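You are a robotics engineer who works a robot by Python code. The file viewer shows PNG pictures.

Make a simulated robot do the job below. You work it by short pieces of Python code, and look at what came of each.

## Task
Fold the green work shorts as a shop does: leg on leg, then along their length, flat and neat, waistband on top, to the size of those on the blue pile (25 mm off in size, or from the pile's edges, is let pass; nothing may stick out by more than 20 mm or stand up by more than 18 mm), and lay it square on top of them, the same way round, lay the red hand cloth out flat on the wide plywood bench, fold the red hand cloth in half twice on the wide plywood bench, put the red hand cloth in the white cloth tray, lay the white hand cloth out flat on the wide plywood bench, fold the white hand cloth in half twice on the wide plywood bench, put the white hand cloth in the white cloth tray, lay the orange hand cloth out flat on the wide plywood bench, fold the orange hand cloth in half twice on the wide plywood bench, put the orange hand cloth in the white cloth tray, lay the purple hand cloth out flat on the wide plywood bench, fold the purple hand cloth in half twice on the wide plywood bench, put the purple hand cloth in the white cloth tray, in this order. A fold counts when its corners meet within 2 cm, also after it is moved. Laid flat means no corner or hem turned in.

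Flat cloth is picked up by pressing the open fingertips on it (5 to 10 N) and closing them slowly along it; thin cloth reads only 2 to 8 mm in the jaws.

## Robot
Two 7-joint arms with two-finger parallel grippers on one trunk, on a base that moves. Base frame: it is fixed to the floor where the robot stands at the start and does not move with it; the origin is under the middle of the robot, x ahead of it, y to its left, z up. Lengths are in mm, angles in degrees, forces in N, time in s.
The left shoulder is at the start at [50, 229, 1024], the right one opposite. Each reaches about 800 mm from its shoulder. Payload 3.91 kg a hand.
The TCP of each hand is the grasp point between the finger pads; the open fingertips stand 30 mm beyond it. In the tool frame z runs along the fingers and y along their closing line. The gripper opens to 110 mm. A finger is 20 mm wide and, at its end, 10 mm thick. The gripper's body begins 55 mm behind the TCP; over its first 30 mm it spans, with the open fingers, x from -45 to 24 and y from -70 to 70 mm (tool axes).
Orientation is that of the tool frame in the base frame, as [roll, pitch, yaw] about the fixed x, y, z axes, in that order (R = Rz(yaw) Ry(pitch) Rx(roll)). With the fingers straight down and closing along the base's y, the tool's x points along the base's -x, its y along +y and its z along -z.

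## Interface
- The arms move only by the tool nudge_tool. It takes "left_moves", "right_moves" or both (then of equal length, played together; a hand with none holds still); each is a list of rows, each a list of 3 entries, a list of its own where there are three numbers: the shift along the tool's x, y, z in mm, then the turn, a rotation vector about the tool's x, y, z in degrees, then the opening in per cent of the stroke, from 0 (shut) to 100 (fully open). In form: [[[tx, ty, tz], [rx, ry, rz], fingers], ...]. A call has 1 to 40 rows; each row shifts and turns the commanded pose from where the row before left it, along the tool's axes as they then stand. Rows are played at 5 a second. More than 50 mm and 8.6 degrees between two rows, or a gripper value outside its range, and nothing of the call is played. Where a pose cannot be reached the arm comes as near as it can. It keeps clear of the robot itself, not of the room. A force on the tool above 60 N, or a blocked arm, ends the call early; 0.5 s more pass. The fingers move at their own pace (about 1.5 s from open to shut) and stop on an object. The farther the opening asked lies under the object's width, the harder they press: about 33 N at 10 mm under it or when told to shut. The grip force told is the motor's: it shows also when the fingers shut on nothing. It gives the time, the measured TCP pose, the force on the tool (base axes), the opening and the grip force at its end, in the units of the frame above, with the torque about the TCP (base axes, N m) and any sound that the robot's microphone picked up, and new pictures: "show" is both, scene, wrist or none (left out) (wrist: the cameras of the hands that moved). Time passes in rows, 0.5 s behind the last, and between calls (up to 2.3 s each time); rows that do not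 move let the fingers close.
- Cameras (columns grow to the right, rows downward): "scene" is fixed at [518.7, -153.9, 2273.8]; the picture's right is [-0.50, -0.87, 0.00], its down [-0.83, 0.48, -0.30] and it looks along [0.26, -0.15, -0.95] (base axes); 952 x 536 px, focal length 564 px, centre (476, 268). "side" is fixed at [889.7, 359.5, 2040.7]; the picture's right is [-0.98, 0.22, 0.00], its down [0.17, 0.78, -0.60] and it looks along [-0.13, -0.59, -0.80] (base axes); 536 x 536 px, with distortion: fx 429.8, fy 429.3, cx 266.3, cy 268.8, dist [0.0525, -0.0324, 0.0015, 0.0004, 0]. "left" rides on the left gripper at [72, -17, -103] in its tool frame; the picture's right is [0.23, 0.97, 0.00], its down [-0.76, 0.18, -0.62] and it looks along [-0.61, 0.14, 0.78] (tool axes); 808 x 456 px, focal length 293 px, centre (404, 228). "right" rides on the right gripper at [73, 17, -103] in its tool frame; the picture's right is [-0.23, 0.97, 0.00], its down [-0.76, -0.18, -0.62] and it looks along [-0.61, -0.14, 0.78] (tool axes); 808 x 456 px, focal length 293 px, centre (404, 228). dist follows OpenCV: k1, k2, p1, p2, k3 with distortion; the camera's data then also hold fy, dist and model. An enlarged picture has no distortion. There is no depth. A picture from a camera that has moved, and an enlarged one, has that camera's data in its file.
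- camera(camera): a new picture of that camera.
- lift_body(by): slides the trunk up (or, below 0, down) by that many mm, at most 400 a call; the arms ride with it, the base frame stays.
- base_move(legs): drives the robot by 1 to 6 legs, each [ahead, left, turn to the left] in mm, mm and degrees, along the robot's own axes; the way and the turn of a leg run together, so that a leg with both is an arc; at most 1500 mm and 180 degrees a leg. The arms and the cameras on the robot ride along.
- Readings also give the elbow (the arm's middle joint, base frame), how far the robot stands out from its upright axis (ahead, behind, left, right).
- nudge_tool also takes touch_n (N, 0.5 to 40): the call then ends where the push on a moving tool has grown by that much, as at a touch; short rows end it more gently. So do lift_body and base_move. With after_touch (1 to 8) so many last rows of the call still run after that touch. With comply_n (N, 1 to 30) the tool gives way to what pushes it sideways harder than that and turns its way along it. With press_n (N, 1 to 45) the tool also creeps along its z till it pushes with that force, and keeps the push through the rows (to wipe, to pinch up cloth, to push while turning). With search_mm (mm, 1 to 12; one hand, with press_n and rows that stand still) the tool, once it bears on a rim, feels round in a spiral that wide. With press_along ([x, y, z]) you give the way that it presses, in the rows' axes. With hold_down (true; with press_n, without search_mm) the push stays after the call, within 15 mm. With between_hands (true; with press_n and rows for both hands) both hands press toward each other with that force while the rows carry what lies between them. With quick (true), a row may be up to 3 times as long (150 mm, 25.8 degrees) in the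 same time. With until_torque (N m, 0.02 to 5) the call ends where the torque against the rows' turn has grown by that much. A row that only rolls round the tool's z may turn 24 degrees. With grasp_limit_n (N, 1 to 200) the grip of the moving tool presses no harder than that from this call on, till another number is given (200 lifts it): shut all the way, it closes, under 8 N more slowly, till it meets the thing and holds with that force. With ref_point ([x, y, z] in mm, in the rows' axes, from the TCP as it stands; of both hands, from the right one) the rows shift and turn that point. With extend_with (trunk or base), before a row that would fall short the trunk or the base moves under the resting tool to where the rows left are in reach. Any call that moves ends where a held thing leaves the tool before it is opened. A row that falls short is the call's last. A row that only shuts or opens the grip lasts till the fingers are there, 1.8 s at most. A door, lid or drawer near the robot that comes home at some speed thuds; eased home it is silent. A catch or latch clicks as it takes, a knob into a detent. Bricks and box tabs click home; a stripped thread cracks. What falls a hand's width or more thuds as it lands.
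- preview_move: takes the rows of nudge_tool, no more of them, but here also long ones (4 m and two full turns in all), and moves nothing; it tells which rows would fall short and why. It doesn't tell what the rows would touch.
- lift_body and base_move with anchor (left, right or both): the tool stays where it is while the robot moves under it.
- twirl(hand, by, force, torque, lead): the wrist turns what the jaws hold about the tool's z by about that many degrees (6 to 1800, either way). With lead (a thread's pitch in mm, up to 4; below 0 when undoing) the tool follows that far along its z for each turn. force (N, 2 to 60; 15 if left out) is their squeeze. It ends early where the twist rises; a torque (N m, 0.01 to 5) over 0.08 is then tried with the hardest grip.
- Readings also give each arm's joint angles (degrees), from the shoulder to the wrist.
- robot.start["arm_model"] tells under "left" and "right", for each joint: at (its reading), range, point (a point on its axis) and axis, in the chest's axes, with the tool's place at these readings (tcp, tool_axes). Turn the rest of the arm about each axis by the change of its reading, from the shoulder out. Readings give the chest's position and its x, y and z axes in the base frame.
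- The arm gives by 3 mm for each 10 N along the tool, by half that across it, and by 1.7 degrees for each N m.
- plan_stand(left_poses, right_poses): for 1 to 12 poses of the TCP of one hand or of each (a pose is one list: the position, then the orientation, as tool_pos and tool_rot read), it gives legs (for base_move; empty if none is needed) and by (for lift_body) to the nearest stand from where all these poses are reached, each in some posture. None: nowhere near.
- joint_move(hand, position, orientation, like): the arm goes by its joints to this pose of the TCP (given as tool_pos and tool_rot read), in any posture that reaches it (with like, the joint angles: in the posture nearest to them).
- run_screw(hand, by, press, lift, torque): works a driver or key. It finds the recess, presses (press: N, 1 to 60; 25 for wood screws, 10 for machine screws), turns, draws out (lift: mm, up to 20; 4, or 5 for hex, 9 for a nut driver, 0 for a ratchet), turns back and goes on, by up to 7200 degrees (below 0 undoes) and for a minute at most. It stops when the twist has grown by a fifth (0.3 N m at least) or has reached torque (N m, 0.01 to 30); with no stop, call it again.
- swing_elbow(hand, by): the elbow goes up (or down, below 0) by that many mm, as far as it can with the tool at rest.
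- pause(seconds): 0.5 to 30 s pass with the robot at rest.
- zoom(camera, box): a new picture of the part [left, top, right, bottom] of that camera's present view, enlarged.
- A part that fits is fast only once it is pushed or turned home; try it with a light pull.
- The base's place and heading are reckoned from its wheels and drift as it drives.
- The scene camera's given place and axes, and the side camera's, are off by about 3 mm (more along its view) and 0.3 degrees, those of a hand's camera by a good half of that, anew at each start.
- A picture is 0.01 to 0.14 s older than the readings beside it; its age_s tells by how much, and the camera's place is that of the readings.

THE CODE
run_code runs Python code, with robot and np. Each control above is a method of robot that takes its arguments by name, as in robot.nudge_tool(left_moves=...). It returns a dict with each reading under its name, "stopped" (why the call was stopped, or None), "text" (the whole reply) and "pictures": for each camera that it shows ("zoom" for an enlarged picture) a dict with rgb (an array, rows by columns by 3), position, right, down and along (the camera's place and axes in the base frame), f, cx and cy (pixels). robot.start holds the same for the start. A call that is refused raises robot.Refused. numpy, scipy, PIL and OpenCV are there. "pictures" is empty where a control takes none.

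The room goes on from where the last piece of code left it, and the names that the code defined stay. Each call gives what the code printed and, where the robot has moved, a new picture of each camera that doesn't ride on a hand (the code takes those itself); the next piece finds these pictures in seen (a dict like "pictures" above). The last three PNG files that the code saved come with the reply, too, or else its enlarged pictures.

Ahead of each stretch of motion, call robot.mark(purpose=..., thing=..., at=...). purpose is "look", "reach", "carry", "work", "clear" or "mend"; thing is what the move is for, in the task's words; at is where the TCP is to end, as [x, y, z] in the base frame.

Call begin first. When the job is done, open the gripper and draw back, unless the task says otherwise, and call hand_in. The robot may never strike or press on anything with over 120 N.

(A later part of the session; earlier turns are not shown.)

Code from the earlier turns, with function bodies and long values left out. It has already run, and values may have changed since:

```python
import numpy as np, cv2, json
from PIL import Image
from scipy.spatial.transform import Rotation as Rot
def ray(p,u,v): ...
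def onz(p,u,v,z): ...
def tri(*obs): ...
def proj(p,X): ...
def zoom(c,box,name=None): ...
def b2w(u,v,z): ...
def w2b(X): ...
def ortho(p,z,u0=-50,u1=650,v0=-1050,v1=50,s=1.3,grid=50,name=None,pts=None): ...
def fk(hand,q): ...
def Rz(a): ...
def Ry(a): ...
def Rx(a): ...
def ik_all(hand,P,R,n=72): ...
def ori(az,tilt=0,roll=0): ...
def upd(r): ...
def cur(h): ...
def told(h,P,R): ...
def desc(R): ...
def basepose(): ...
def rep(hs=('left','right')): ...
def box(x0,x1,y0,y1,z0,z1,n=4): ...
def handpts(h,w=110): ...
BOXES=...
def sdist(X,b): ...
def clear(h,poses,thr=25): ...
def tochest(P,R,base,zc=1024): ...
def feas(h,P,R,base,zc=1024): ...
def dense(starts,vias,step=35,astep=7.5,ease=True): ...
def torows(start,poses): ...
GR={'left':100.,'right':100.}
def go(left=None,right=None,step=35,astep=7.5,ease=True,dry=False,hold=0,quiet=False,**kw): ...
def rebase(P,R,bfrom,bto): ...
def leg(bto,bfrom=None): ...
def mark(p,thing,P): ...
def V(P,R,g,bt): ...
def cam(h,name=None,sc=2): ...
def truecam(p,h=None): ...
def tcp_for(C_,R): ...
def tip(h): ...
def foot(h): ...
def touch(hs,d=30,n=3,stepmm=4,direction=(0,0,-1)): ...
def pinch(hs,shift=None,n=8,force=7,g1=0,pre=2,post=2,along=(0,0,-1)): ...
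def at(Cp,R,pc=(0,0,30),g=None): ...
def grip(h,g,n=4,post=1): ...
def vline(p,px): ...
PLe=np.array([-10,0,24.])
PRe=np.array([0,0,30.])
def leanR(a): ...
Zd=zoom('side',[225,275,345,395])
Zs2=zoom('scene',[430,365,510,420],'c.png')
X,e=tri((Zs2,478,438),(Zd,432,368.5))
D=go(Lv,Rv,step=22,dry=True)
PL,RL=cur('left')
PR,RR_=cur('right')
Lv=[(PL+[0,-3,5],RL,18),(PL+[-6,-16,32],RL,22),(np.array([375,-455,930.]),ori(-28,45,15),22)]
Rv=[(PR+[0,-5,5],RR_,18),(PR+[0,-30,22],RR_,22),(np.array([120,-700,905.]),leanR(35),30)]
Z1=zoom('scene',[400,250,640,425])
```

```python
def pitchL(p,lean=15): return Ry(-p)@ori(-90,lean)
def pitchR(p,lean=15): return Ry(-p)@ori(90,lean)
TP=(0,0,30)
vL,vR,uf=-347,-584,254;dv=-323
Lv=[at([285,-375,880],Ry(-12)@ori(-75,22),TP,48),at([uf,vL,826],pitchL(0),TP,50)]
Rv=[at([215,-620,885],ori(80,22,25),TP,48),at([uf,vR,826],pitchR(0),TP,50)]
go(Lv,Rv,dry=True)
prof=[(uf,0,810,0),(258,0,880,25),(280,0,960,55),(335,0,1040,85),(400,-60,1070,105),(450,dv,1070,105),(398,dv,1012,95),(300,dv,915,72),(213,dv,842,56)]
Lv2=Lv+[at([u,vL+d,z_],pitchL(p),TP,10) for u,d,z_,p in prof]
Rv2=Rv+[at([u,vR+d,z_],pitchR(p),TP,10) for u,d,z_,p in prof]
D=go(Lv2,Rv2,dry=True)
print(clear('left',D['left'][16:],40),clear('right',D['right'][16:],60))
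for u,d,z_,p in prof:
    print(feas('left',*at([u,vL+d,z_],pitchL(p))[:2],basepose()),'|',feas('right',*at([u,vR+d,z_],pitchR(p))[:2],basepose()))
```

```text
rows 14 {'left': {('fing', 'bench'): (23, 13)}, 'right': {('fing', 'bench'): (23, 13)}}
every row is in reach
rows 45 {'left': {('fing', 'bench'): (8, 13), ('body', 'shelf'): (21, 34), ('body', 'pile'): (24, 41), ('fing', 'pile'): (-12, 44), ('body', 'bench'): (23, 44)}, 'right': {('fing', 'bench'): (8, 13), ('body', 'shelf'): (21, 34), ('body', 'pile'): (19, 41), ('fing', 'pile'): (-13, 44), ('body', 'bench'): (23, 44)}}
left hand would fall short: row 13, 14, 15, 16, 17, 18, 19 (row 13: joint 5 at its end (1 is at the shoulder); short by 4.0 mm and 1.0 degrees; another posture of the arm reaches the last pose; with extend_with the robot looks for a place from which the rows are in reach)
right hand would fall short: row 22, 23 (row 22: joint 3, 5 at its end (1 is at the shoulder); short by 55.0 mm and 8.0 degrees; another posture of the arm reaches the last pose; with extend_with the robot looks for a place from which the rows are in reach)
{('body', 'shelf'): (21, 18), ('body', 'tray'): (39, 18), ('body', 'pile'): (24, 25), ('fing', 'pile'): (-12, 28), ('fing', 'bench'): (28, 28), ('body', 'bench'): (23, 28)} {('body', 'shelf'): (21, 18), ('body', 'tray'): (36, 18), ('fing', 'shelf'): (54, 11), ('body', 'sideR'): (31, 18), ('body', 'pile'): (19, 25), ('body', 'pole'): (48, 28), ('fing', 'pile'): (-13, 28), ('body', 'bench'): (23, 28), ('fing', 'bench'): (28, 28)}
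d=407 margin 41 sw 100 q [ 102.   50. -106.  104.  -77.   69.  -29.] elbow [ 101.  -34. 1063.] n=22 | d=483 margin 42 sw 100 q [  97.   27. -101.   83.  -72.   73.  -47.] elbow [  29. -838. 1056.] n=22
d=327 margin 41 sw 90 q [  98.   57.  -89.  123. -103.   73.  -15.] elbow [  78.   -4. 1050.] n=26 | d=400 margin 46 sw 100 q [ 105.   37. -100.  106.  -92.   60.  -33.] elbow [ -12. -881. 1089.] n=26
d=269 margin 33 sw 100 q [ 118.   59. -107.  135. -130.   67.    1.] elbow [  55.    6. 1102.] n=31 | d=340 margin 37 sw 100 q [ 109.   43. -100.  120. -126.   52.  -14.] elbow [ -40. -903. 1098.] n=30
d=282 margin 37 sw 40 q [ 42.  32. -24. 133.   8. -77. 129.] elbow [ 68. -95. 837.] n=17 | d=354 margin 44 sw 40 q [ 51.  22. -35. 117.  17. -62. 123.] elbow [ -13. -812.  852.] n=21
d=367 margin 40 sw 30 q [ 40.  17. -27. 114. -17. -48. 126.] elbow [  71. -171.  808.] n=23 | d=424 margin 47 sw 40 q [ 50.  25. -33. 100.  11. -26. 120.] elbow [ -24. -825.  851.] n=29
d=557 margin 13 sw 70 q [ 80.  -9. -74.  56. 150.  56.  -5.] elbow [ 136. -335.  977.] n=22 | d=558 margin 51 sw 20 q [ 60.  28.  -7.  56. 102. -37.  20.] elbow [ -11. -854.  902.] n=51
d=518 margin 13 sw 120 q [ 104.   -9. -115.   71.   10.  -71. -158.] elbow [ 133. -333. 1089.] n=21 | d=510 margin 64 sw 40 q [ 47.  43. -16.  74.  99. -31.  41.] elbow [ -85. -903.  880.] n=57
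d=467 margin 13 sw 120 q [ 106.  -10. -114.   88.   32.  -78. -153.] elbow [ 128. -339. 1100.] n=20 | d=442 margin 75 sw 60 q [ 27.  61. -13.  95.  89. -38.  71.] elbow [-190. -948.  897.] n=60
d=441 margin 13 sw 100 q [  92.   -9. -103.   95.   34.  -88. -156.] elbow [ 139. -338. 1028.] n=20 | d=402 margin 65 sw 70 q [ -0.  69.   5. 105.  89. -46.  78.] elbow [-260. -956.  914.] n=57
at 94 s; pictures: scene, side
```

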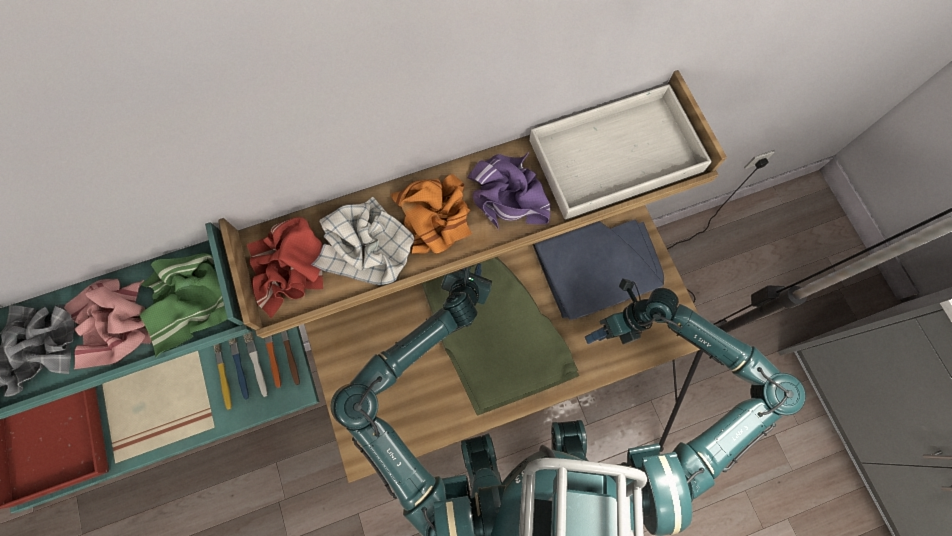

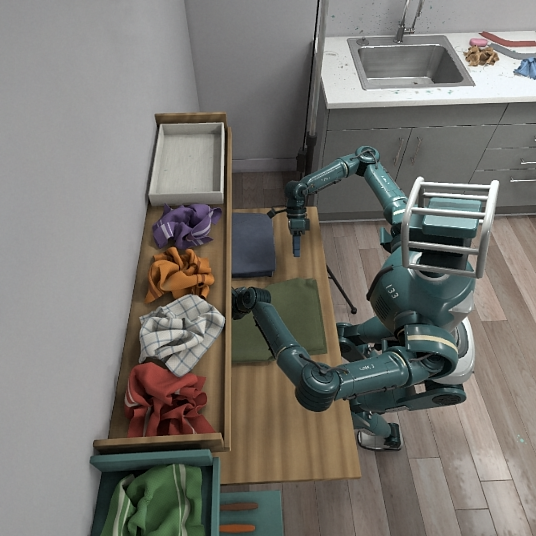

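```python
import re
def pv(left=None,right=None,step=35,maxrows=40):
    vias={h:v for h,v in(('left',left),('right',right)) if v is not None}
    starts={h:(*cur(h),GR[h]) for h in vias}
    vias={h:[(p,R,GR[h] if g is None else g) for p,R,g in v] for h,v in vias.items()}
    n=len(next(iter(vias.values())))
    sub=max(1,maxrows//n)
    rows={}
    for h in vias:
        seq=[starts[h]]+vias[h];ps=[]
        for a,b in zip(seq[:-1],seq[1:]):
            k=min(sub,2)
            for t in np.arange(1,k+1)/k:
                ps.append((a[0]+(np.asarray(b[0])-a[0])*t,a[1]@Rot.from_rotvec(Rot.from_matrix(a[1].T@b[1]).as_rotvec()*t).as_matrix(),b[2]))
        rows[h+'_moves']=torows(starts[h],ps)
    try: t=robot.preview_move(**rows)['text']
    except robot.Refused as e: t='REFUSED '+str(e)
    t=re.sub(r'\(1 is at the shoulder\)|; another posture[^)]*|; with extend[^)]*','',t)
    return t.replace('\n',' | ')
b0=basepose()
def variant(lean,prof,base=None,dz=0):
    base=b0 if base is None else base
    def T(x):
        P,R=rebase(x[0],x[1],b0,base);return (P-[0,0,dz],R,x[2])
    L=[T(at([uf,vL,826],pitchL(0,lean[0]),TP,50))]+[T(at([u,vL+d,z_],pitchL(p,lean[0]),TP,10)) for u,d,z_,p in prof]
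    R=[T(at([uf,vR,826],pitchR(0,lean[1]),TP,50))]+[T(at([u,vR+d,z_],pitchR(p,lean[1]),TP,10)) for u,d,z_,p in prof]
    return pv(L,R)
prof1=[(258,0,880,25),(280,0,960,55),(335,0,1040,85),(400,-60,1070,105),(450,dv,1070,105),(398,dv,1012,95),(300,dv,915,72),(213,dv,842,56)]
prof2=[(256,0,880,20),(270,0,960,45),(300,-20,1045,66),(340,-170,1070,88),(380,dv+30,1070,103),(450,dv,1070,105),(398,dv,1012,95),(300,dv,915,72),(213,dv,842,56)]
for nm,pr in(('1',prof1),('2',prof2)):
  for lean in((15,15),(30,15),(30,0),(45,30)):
    for dz in(0,-120):
        print(nm,lean,dz,variant(lean,pr,None,dz))
```

```text
1 (15, 15) 0 left hand would fall short: row 8, 9, 10, 11, 12 (row 8: joint 5 at its end ; short by 5.0 mm and 2.0 degrees) | right hand would fall short: row 17, 18 (row 17: joint 3, 5 at its end ; short by 45.0 mm and 7.0 degrees)
1 (15, 15) -120 left hand would fall short: row 10, 11 (row 10: joint 5 at its end ; short by 30.0 mm and 7.0 degrees) | right hand would fall short: row 16, 17, 18 (row 16: joint 3, 5 at its end ; short by 53.0 mm and 10.0 degrees)
1 (30, 15) 0 left hand would fall short: row 11, 12, 13, 14, 15, 16, 17, 18 (row 11: the arm would meet the robot's body; short by 38.0 mm and 0.0 degrees) | right hand would fall short: row 17, 18 (row 17: joint 3, 5 at its end ; short by 45.0 mm and 7.0 degrees)
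1 (30, 15) -120 left hand would fall short: row 11, 12, 13, 14, 15, 16, 17 (row 11: joint 5 at its end ; short by 73.0 mm and 0.0 degrees) | right hand would fall short: row 16, 17, 18 (row 16: joint 3, 5 at its end ; short by 53.0 mm and 10.0 degrees)
1 (30, 0) 0 left hand would fall short: row 11, 12, 13, 14, 15, 16, 17, 18 (row 11: the arm would meet the robot's body; short by 38.0 mm and 0.0 degrees) | right hand would fall short: row 9, 10, 11, 12, 13, 14, 15, 16, 17, 18 (row 9: joint 3, 5 at its end ; short by 29.0 mm and 7.0 degrees)
1 (30, 0) -120 left hand would fall short: row 11, 12, 13, 14, 15, 16, 17 (row 11: joint 5 at its end ; short by 73.0 mm and 0.0 degrees) | right hand would fall short: row 10, 11, 12, 13, 14 (row 10: joint 5 at its end ; short by 34.0 mm and 8.0 degrees)
1 (45, 30) 0 left hand would fall short: row 14, 15, 16, 17, 18 (row 14: the arm would meet the robot's body; short by 4.0 mm and 0.0 degrees) | right hand would fall short: row 17, 18 (row 17: joint 3, 5 at its end ; short by 34.0 mm and 5.0 degrees)
1 (45, 30) -120 right hand would fall short: row 12, 16, 17, 18 (row 12: the arm is stretched; short by 7.0 mm and 0.0 degrees)
2 (15, 15) 0 every row is in reach
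2 (15, 15) -120 every row is in reach
2 (30, 15) 0 left hand would fall short: row 10, 11, 12, 13, 14, 15, 16, 17 (row 10: joint 5 at its end ; short by 12.0 mm and 2.0 degrees)
2 (30, 15) -120 left hand would fall short: row 13, 14 (row 13: joint 3, 5 at its end ; short by 26.0 mm and 1.0 degrees)
2 (30, 0) 0 left hand would fall short: row 10, 11, 12, 13, 14, 15, 16, 17 (row 10: joint 5 at its end ; short by 12.0 mm and 2.0 degrees)
2 (30, 0) -120 left hand would fall short: row 13, 14 (row 13: joint 3, 5 at its end ; short by 26.0 mm and 1.0 degrees)
2 (45, 30) 0 left hand would fall short: row 16, 17, 18, 19, 20 (row 16: the arm would meet the robot's body; short by 4.0 mm and 0.0 degrees) | right hand would fall short: row 19, 20 (row 19: joint 3, 5 at its end ; short by 34.0 mm and 5.0 degrees)
2 (45, 30) -120 right hand would fall short: row 14 (row 14: joint 7 at its end ; short by 7.0 mm and 0.0 degrees)
at 94 s; pictures: scene, side
```

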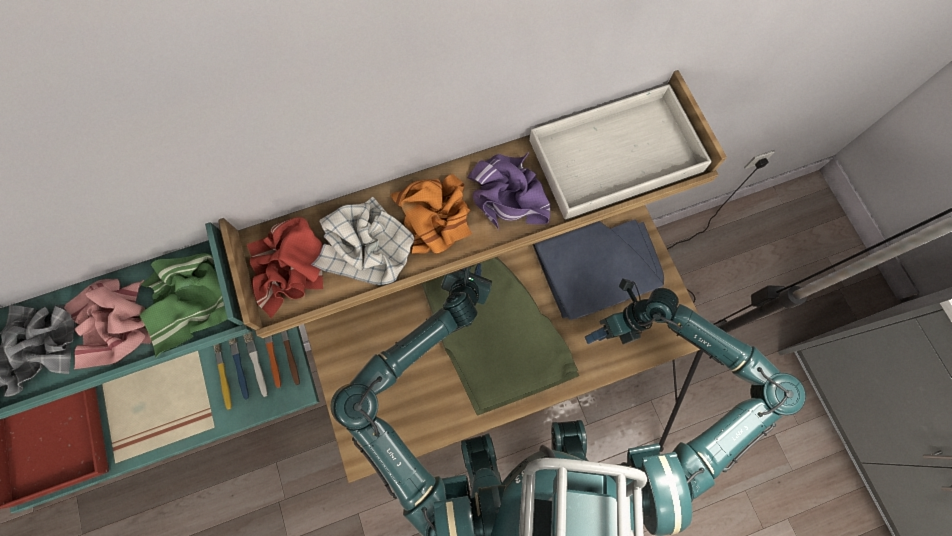

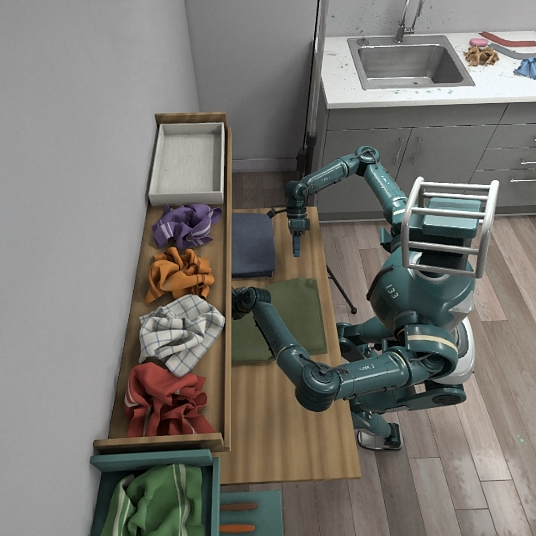

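```python
BOXES['pile']=([191,-965,800],[462,-651,825]);BOXES['pole']=([15,-1172,0],[60,-1127,2000])
mark('reach','green work shorts',[uf,vL,836])
Lv=[at([285,-375,885],Ry(-12)@ori(-75,22),TP,48),at([uf,vL,832],pitchL(0),TP,51)]
Rv=[at([215,-620,885],ori(80,22,25),TP,48),at([uf,vR,832],pitchR(0),TP,51)]
go(Lv,Rv,step=[35,22])
Lc=cam('left');Rc=cam('right')
ortho(truecam(Lc,'left'),809,u0=160,u1=350,v0=-430,v1=-270,s=4,grid=20,name='a.png',pts=foot('left'))
ortho(truecam(Rc,'right'),809,u0=160,u1=350,v0=-680,v1=-520,s=4,grid=20,name='b.png',pts=foot('right'));
```

```text
{"left joints allow a turn about the tool's z of": [140.0, -210.0], "right joints allow a turn about the tool's z of": [240.0, -120.0]}
t 97.6 stopped None base [-236.9 -433.3  -10.2] chest z 1022.5
  left [ 254.2 -338.2  862.4] [-91.4  15.   -1.1] w 57.0 gf 0.0 F [ 0.3  0.4 -0.5] q [ 111.   50. -114.  103.  -70.   68.  -33.] elb [  95.  -33. 1093.]
  right [ 254.2 -590.7  860.3] [91.3 15.   1.1] w 55.9 gf 0.1 F [ 0.1 -0.4 -0.1] q [ 94.  27. -93.  83. -75.  79. -46.] elb [  30. -838. 1043.]
at 98 s; pictures: scene, side, a.png, b.png
```

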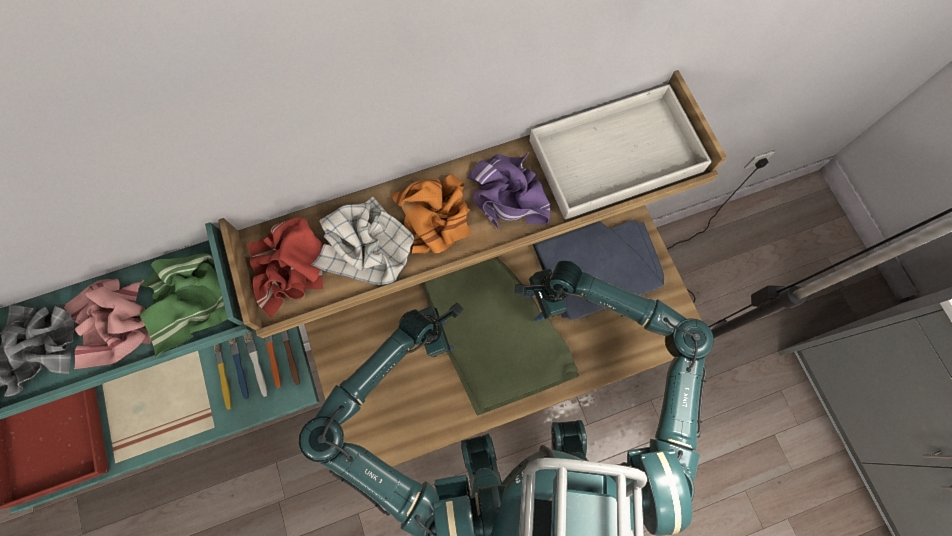

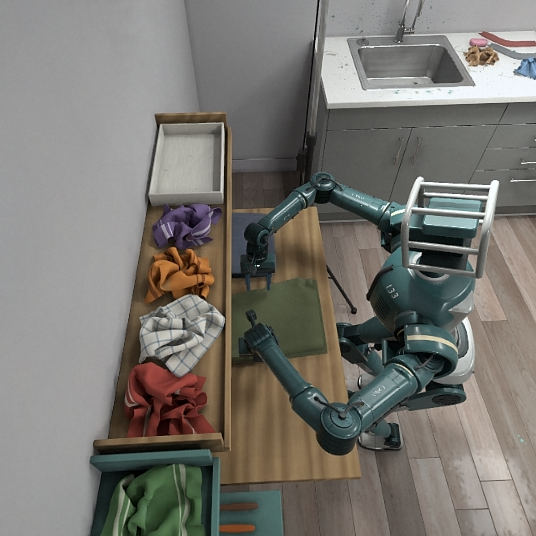

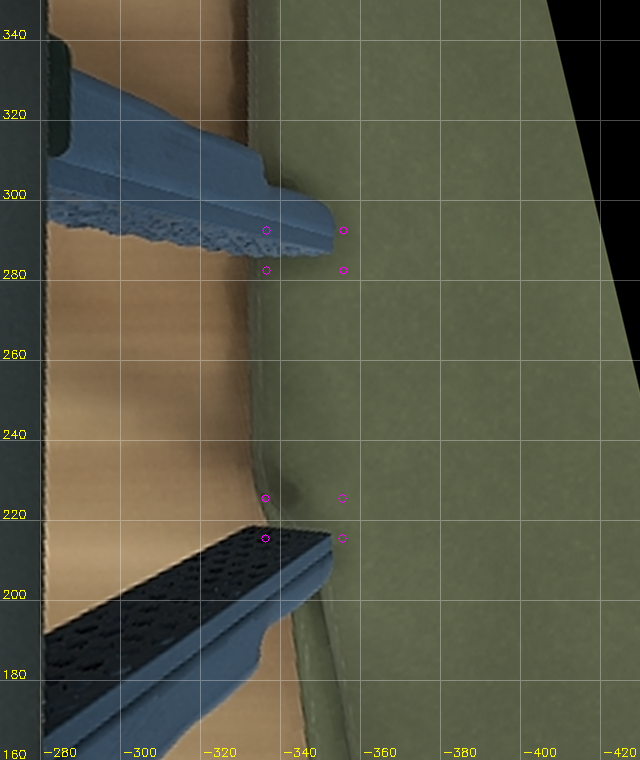

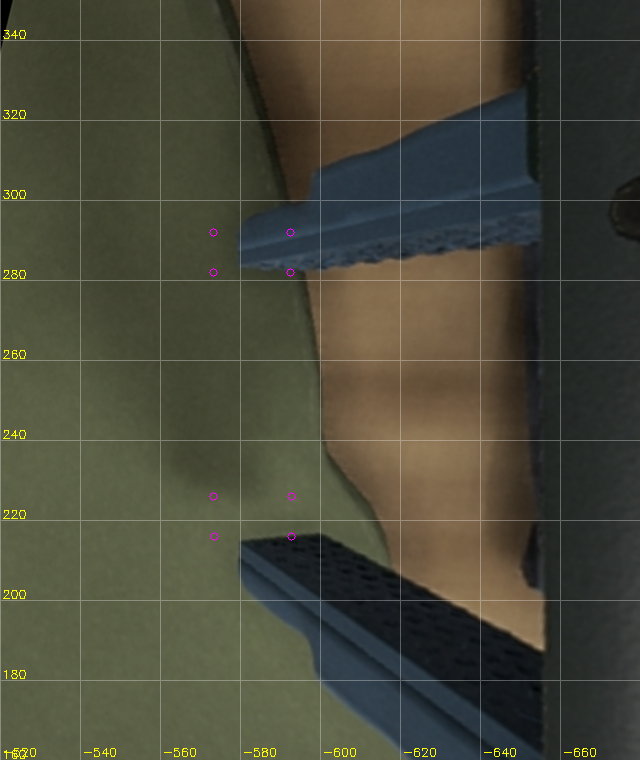

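```python
vL,vR=-355,-578
go([at([uf,vL,811],pitchL(0),TP)],[at([uf,vR,811],pitchR(0),TP)],step=10)
r=pinch(['left','right'],n=10,force=8,pre=4,post=3)
Zl=zoom('left',[250,60,600,300],'a.png');Zr=zoom('right',[230,60,580,300],'b.png')
Z1=zoom('scene',[400,250,640,425],'c.png')
```

```text
{"left joints allow a turn about the tool's z of": [140.0, -210.0], "right joints allow a turn about the tool's z of": [240.0, -120.0]}
t 98.9 stopped None base [-236.9 -433.3  -10.2] chest z 1022.5
  left [ 254.8 -347.3  840.6] [-89.8  14.5   0.4] w 56.0 gf 0.6 F [ 0.1 -0.8  0.9] q [ 109.   48. -114.  103.  -72.   65.  -31.] elb [ 103.  -41. 1086.]
  right [ 254.  -585.9  840.1] [89.7 14.9 -0.4] w 55.9 gf 0.1 F [ 0.1  0.1 -0.1] q [ 93.  26. -94.  84. -77.  77. -45.] elb [  31. -836. 1034.]
{'left_mean force': [0.29, -0.82, 6.57], 'right_mean force': [-1.01, -0.09, 7.1], "left joints allow a turn about the tool's z of": [140.0, -210.0], "right joints allow a turn about the tool's z of": [240.0, -120.0], 'stopped in row 11 (left hand)': 'the held thing left the tool; the commanded pose is now the measured one'}
t 103.4 stopped stopped in row 11 (left hand): the held thing left the tool; the commanded pose is now the measured one base [-236.9 -433.3  -10.2] chest z 1022.3
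  left [ 255.6 -347.4  836.2] [-87.7  14.7   2.3] w 15.6 gf 1.6 F [-0.1  0.2  2.4] q [ 108.   48. -114.  103.  -73.   64.  -31.] elb [ 103.  -40. 1083.]
  right [ 254.6 -586.1  836.1] [88.7 14.9 -1.1] w 17.2 gf 2.1 F [-0.4  0.   3. ] q [ 92.  26. -94.  84. -78.  77. -45.] elb [  31. -836. 1031.]
at 103 s; pictures: scene, side, a.png, b.png, c.png
```

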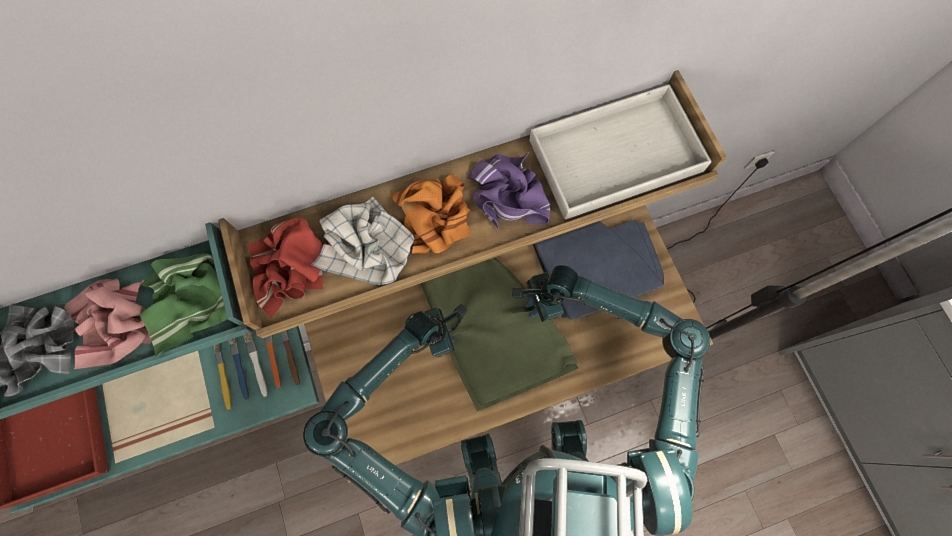

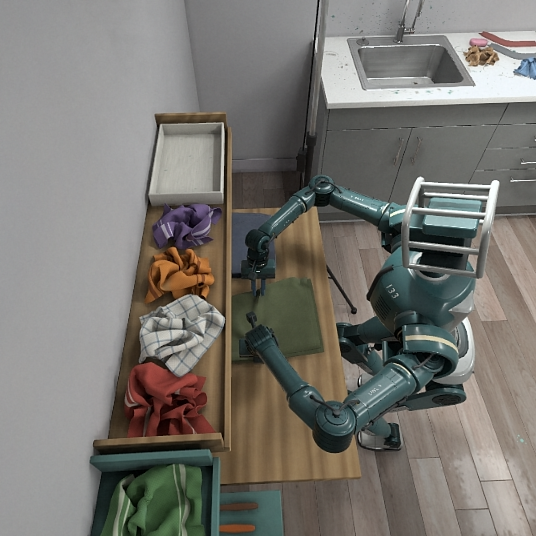

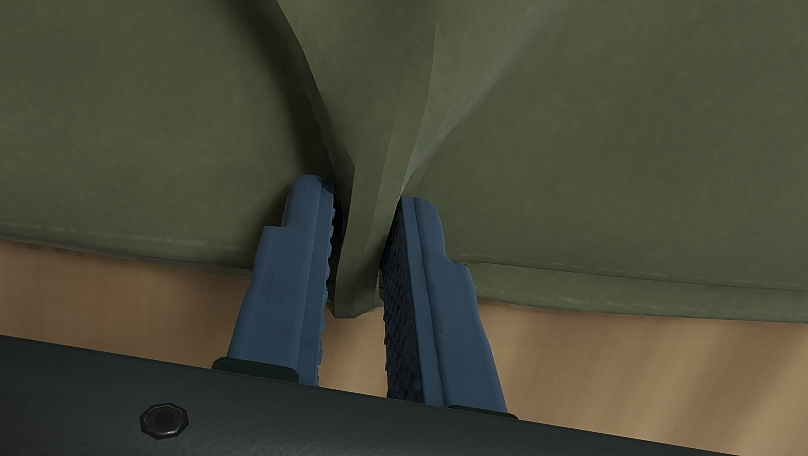

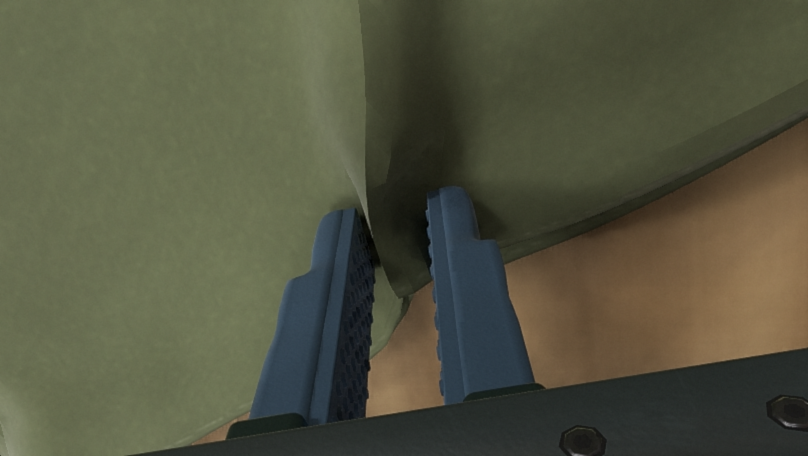

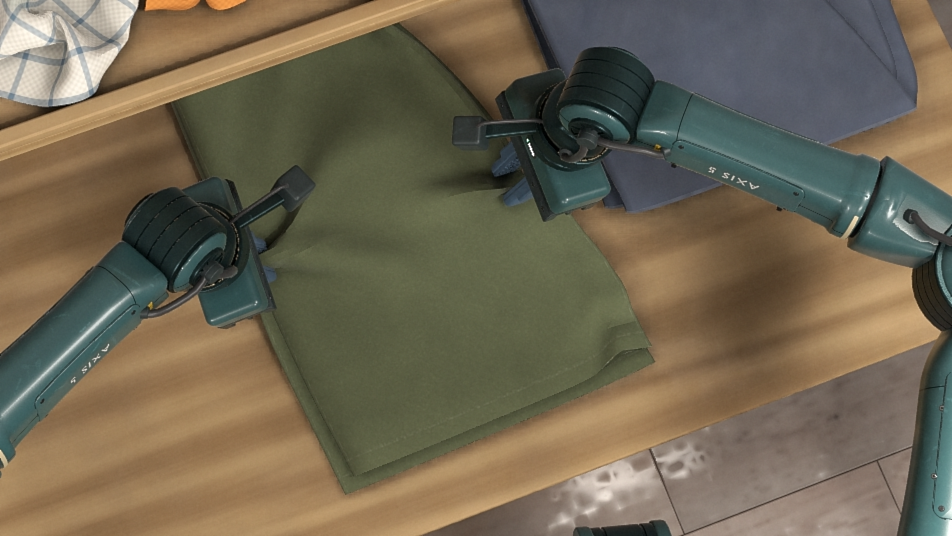

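```python
GR['left']=GR['right']=13
r=pinch(['left','right'],n=2,force=7,pre=0,post=4)
Zl=zoom('left',[250,60,600,300],'a.png');Zr=zoom('right',[230,60,580,300],'b.png')
Z1=zoom('scene',[400,250,640,425]);ortho(Z1,810,u0=0,u1=450,v0=-720,v1=-280,s=2,grid=20,name='c.png');
```

```text
{'left_mean force': [0.69, -0.61, 7.34], 'right_mean force': [0.01, -0.34, 7.14], "left joints allow a turn about the tool's z of": [140.0, -210.0], "right joints allow a turn about the tool's z of": [220.0, -120.0]}
t 105.4 stopped None base [-236.9 -433.3  -10.2] chest z 1022.4
  left [ 256.  -348.   836.9] [-86.9  14.8   3. ] w 4.8 gf 22.0 F [ 1.5 -0.5  7. ] q [ 108.   48. -114.  103.  -73.   64.  -31.] elb [ 103.  -40. 1083.]
  right [ 254.7 -586.2  836.3] [87.3 15.1 -2.6] w 8.7 gf 25.5 F [ 0.1 -0.5  7.3] q [ 92.  27. -94.  84. -78.  76. -45.] elb [  30. -838. 1031.]
at 105 s; pictures: scene, side, a.png, b.png, c.png
```

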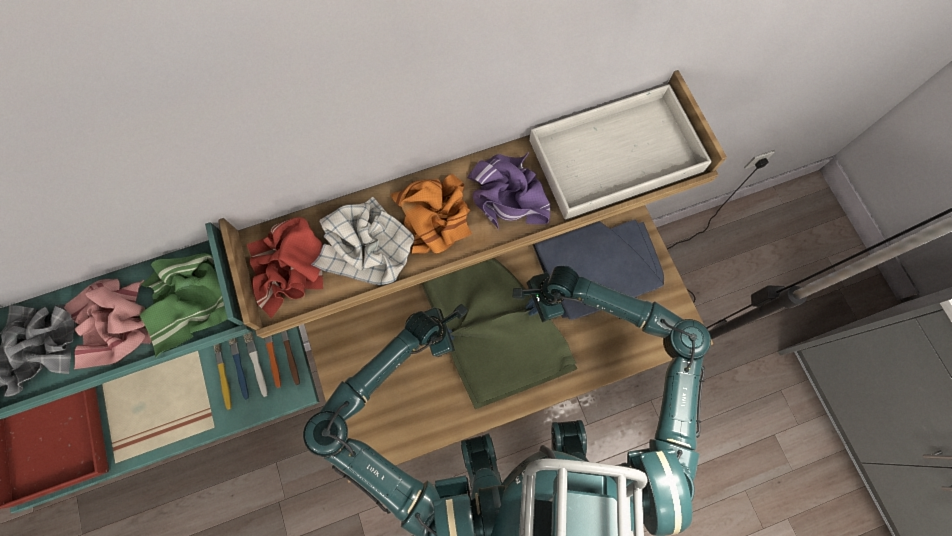

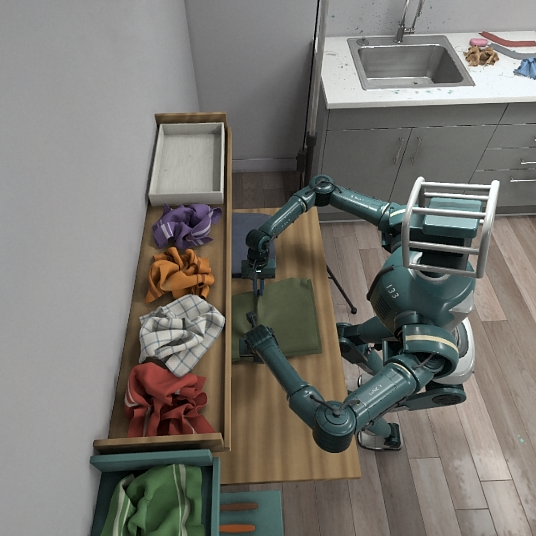

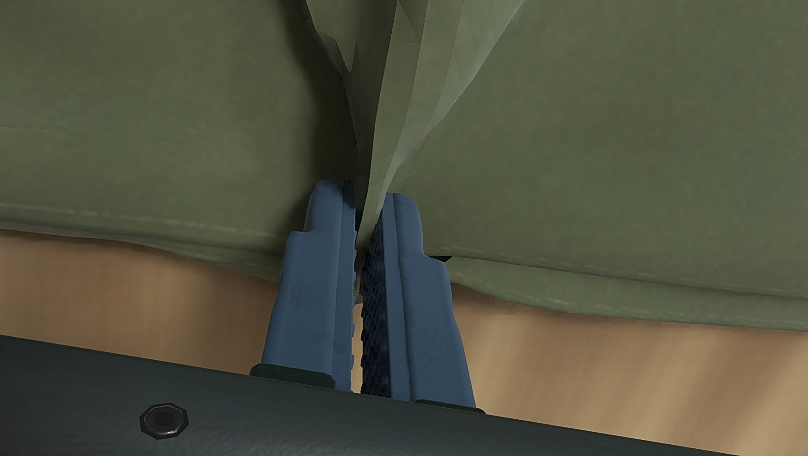

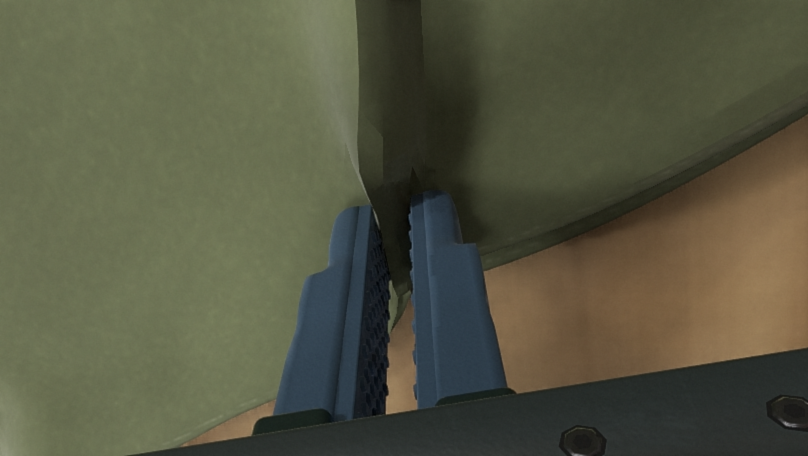

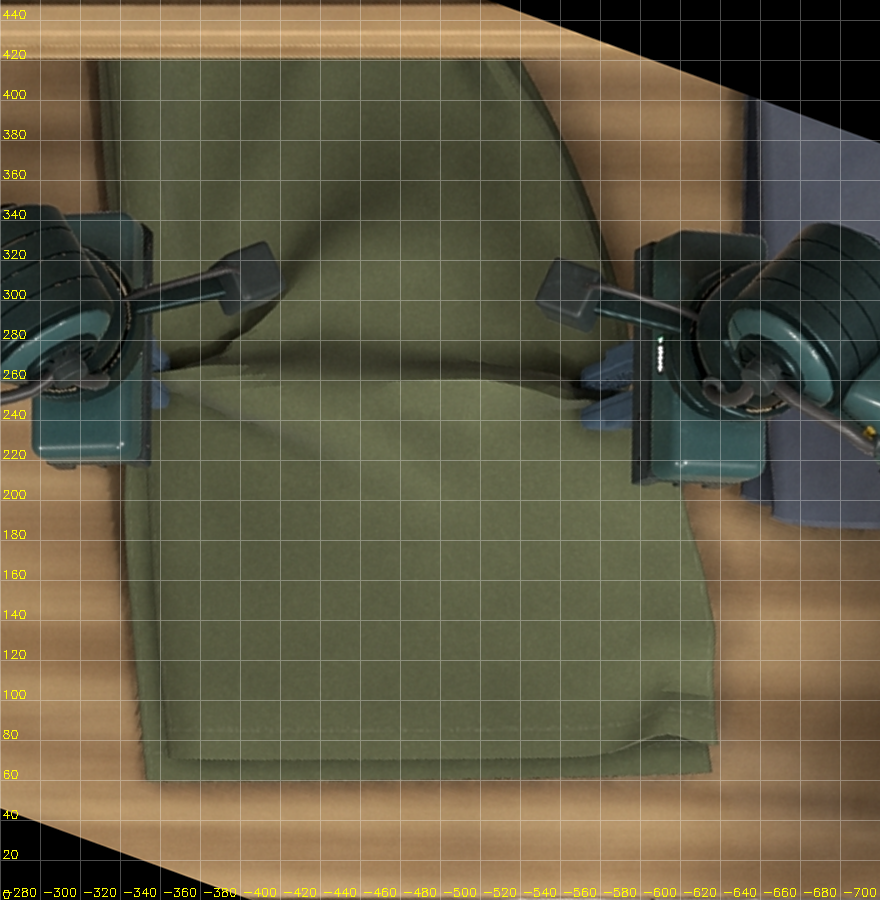

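```python
print(tip('left'),tip('right'))
def prof2v(prof,sp=2):
    return [at([u,vL+d+sp,z_],pitchL(p),TP) for u,d,z_,p in prof],[at([u,vR+d-sp,z_],pitchR(p),TP) for u,d,z_,p in prof]
pr=[(256,0,880,18),(266,0,960,42),(290,-10,1045,64),(315,-45,1066,74)]
rest=[(345,-170,1070,88),(380,dv+30,1070,103),(450,dv,1070,105),(398,dv,1012,95),(300,dv,915,72),(213,dv,842,56)]
Lv,Rv=prof2v(pr+rest);D=go(Lv,Rv,step=28,dry=True)
Lv,Rv=prof2v(pr)
mark('carry','green work shorts',[213,-790,860])
go(Lv,Rv,step=28)
Zd=zoom('side',[215,255,345,385]);Image.fromarray(Zd['rgb']).resize((1072,1072),Image.LANCZOS).save('a.png')
Z1=zoom('scene',[400,230,640,405],'b.png')
Lc=cam('left','c.png')
```

```text
[ 256.4 -355.6  807.9] [ 255.1 -578.3  807.3]
rows 35 {'left': {('fing', 'bench'): (15, 0), ('body', 'shelf'): (19, 21), ('fing', 'pile'): (7, 34), ('body', 'bench'): (23, 34)}, 'right': {('fing', 'bench'): (14, 0), ('body', 'shelf'): (19, 21), ('fing', 'pile'): (7, 34), ('body', 'bench'): (23, 34)}}
every row is in reach
{"left joints allow a turn about the tool's z of": [200.0, -220.0], "right joints allow a turn about the tool's z of": [260.0, -210.0]}
t 108.2 stopped None base [-237.  -433.2  -10.2] chest z 1023.3
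  left [ 288.7 -390.4 1069.7] [-15.8  74.1  85.7] w 4.1 gf 20.2 F [-1.9 -1.5 -3.5] q [ 127.   48. -110.  128. -141.   68.    6.] elb [  71.  -35. 1152.]
  right [ 288.8 -632.3 1069.4] [ 15.8  73.7 -85.8] w 6.2 gf 17.5 F [-0.1  1.6 -0.6] q [ 103.   49.  -86.  117. -136.   49.  -23.] elb [ -60. -923. 1075.]
at 110 s; pictures: scene, side, a.png, b.png, c.png
```

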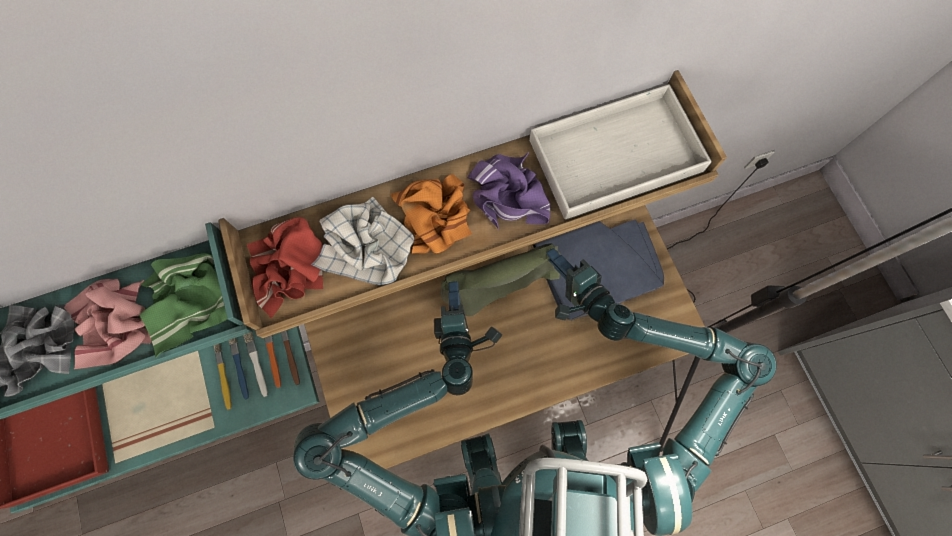

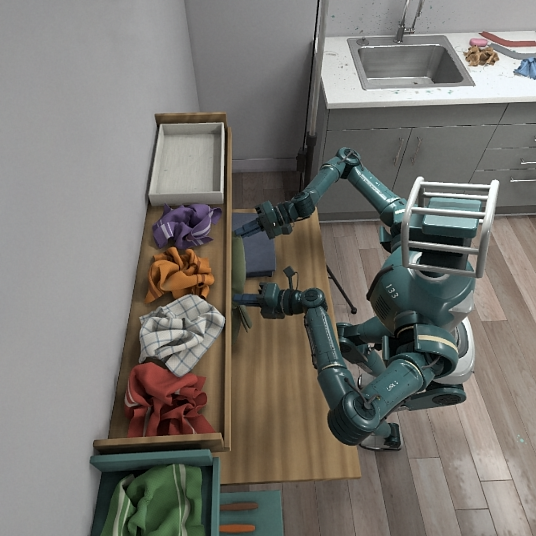

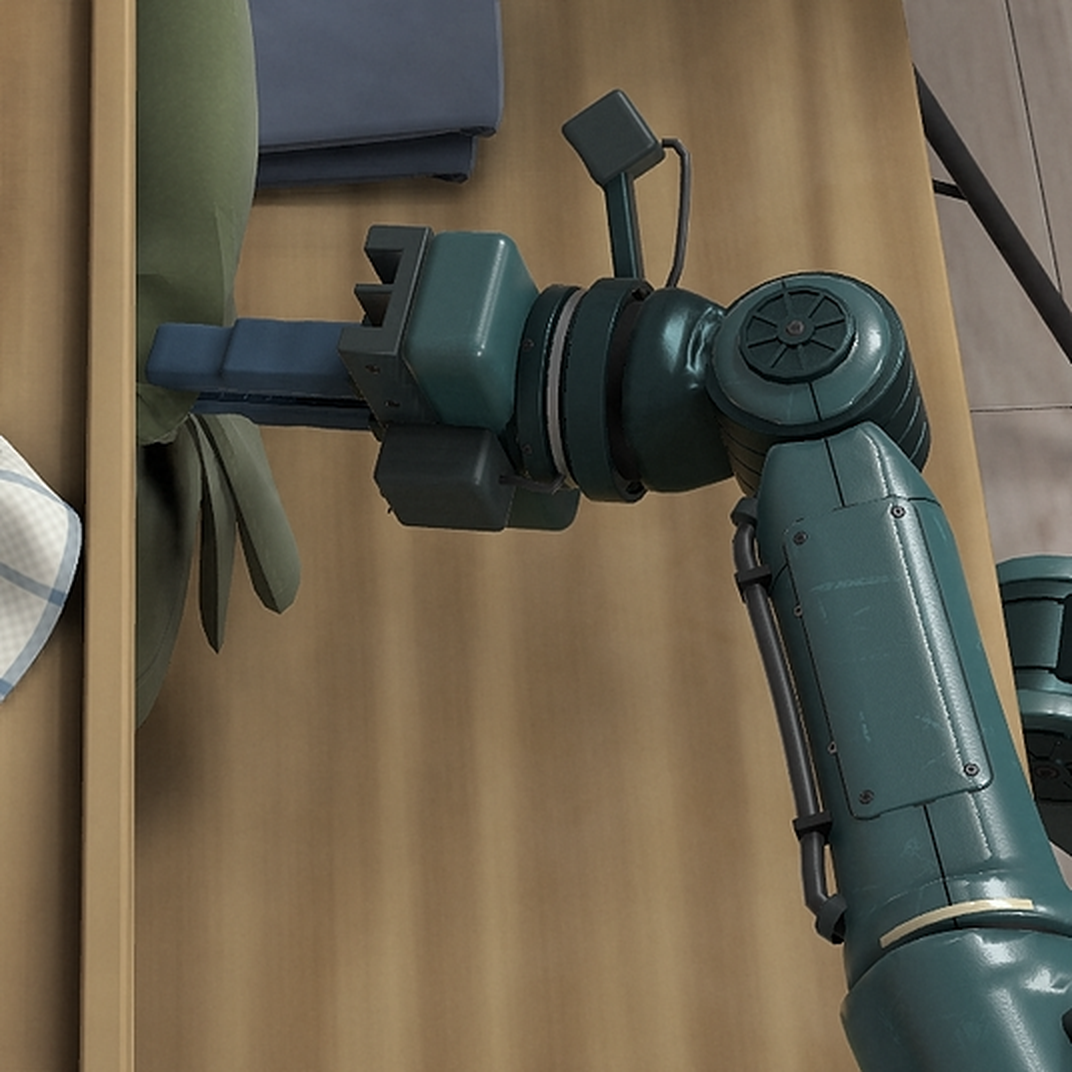

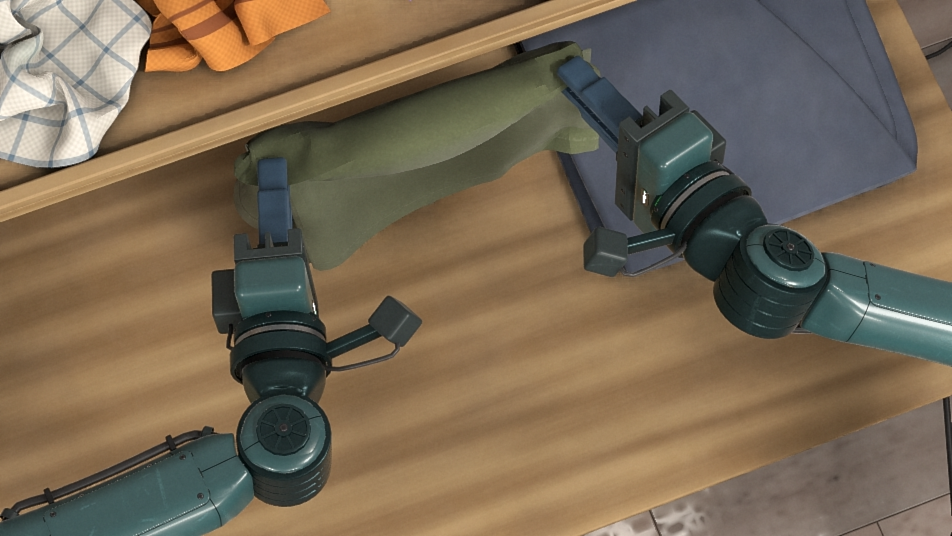

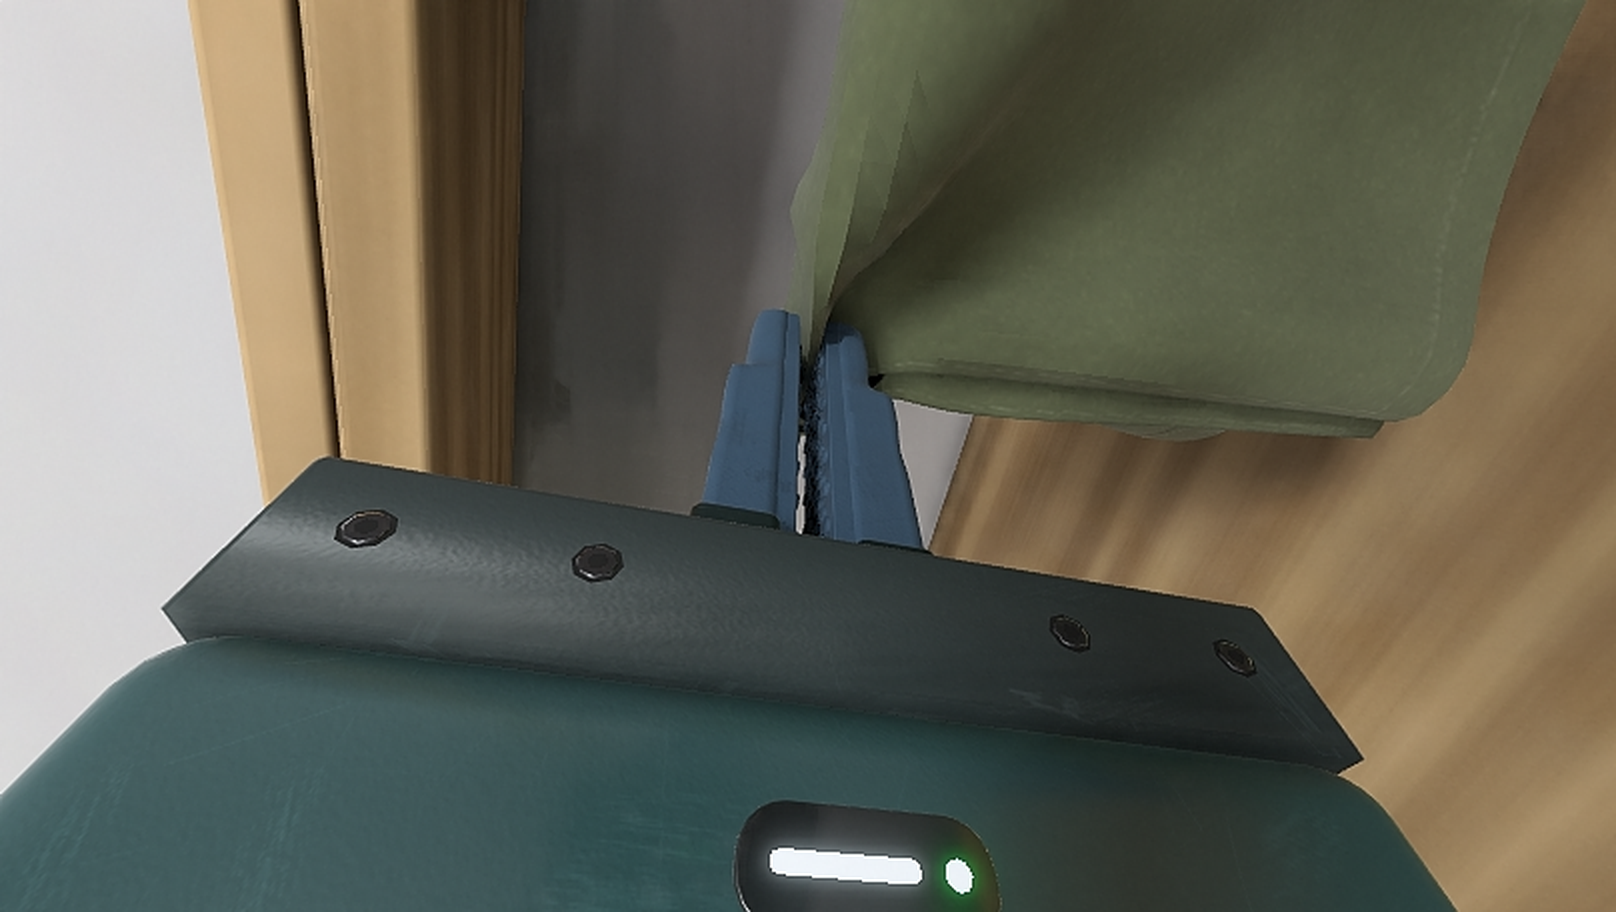

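```python
Lt=truecam(Lc,'left');Rc=cam('right','a.png');Rt=truecam(Rc,'right')
X,e=tri((Z1,322,270),(Zd,140,306),(Lt,715,206));print('top leg inner hem',w2b(X),e)
X,e=tri((Zd,109,326),(Lt,689,218));print('low leg inner hem',w2b(X),e)
print(tip('left'),tip('right'))
Zl=zoom('left',[480,130,760,280],'b.png')
```

```text
top leg inner hem [ 278.3 -418.1  857.4] [3.2, 5.0, 1.8]
low leg inner hem [ 299.5 -407.3  842.7] [8.9, 8.9]
[ 316.4 -398.2 1061.5] [ 316.5 -624.4 1061. ]
at 111 s; pictures: a.png, b.png
```

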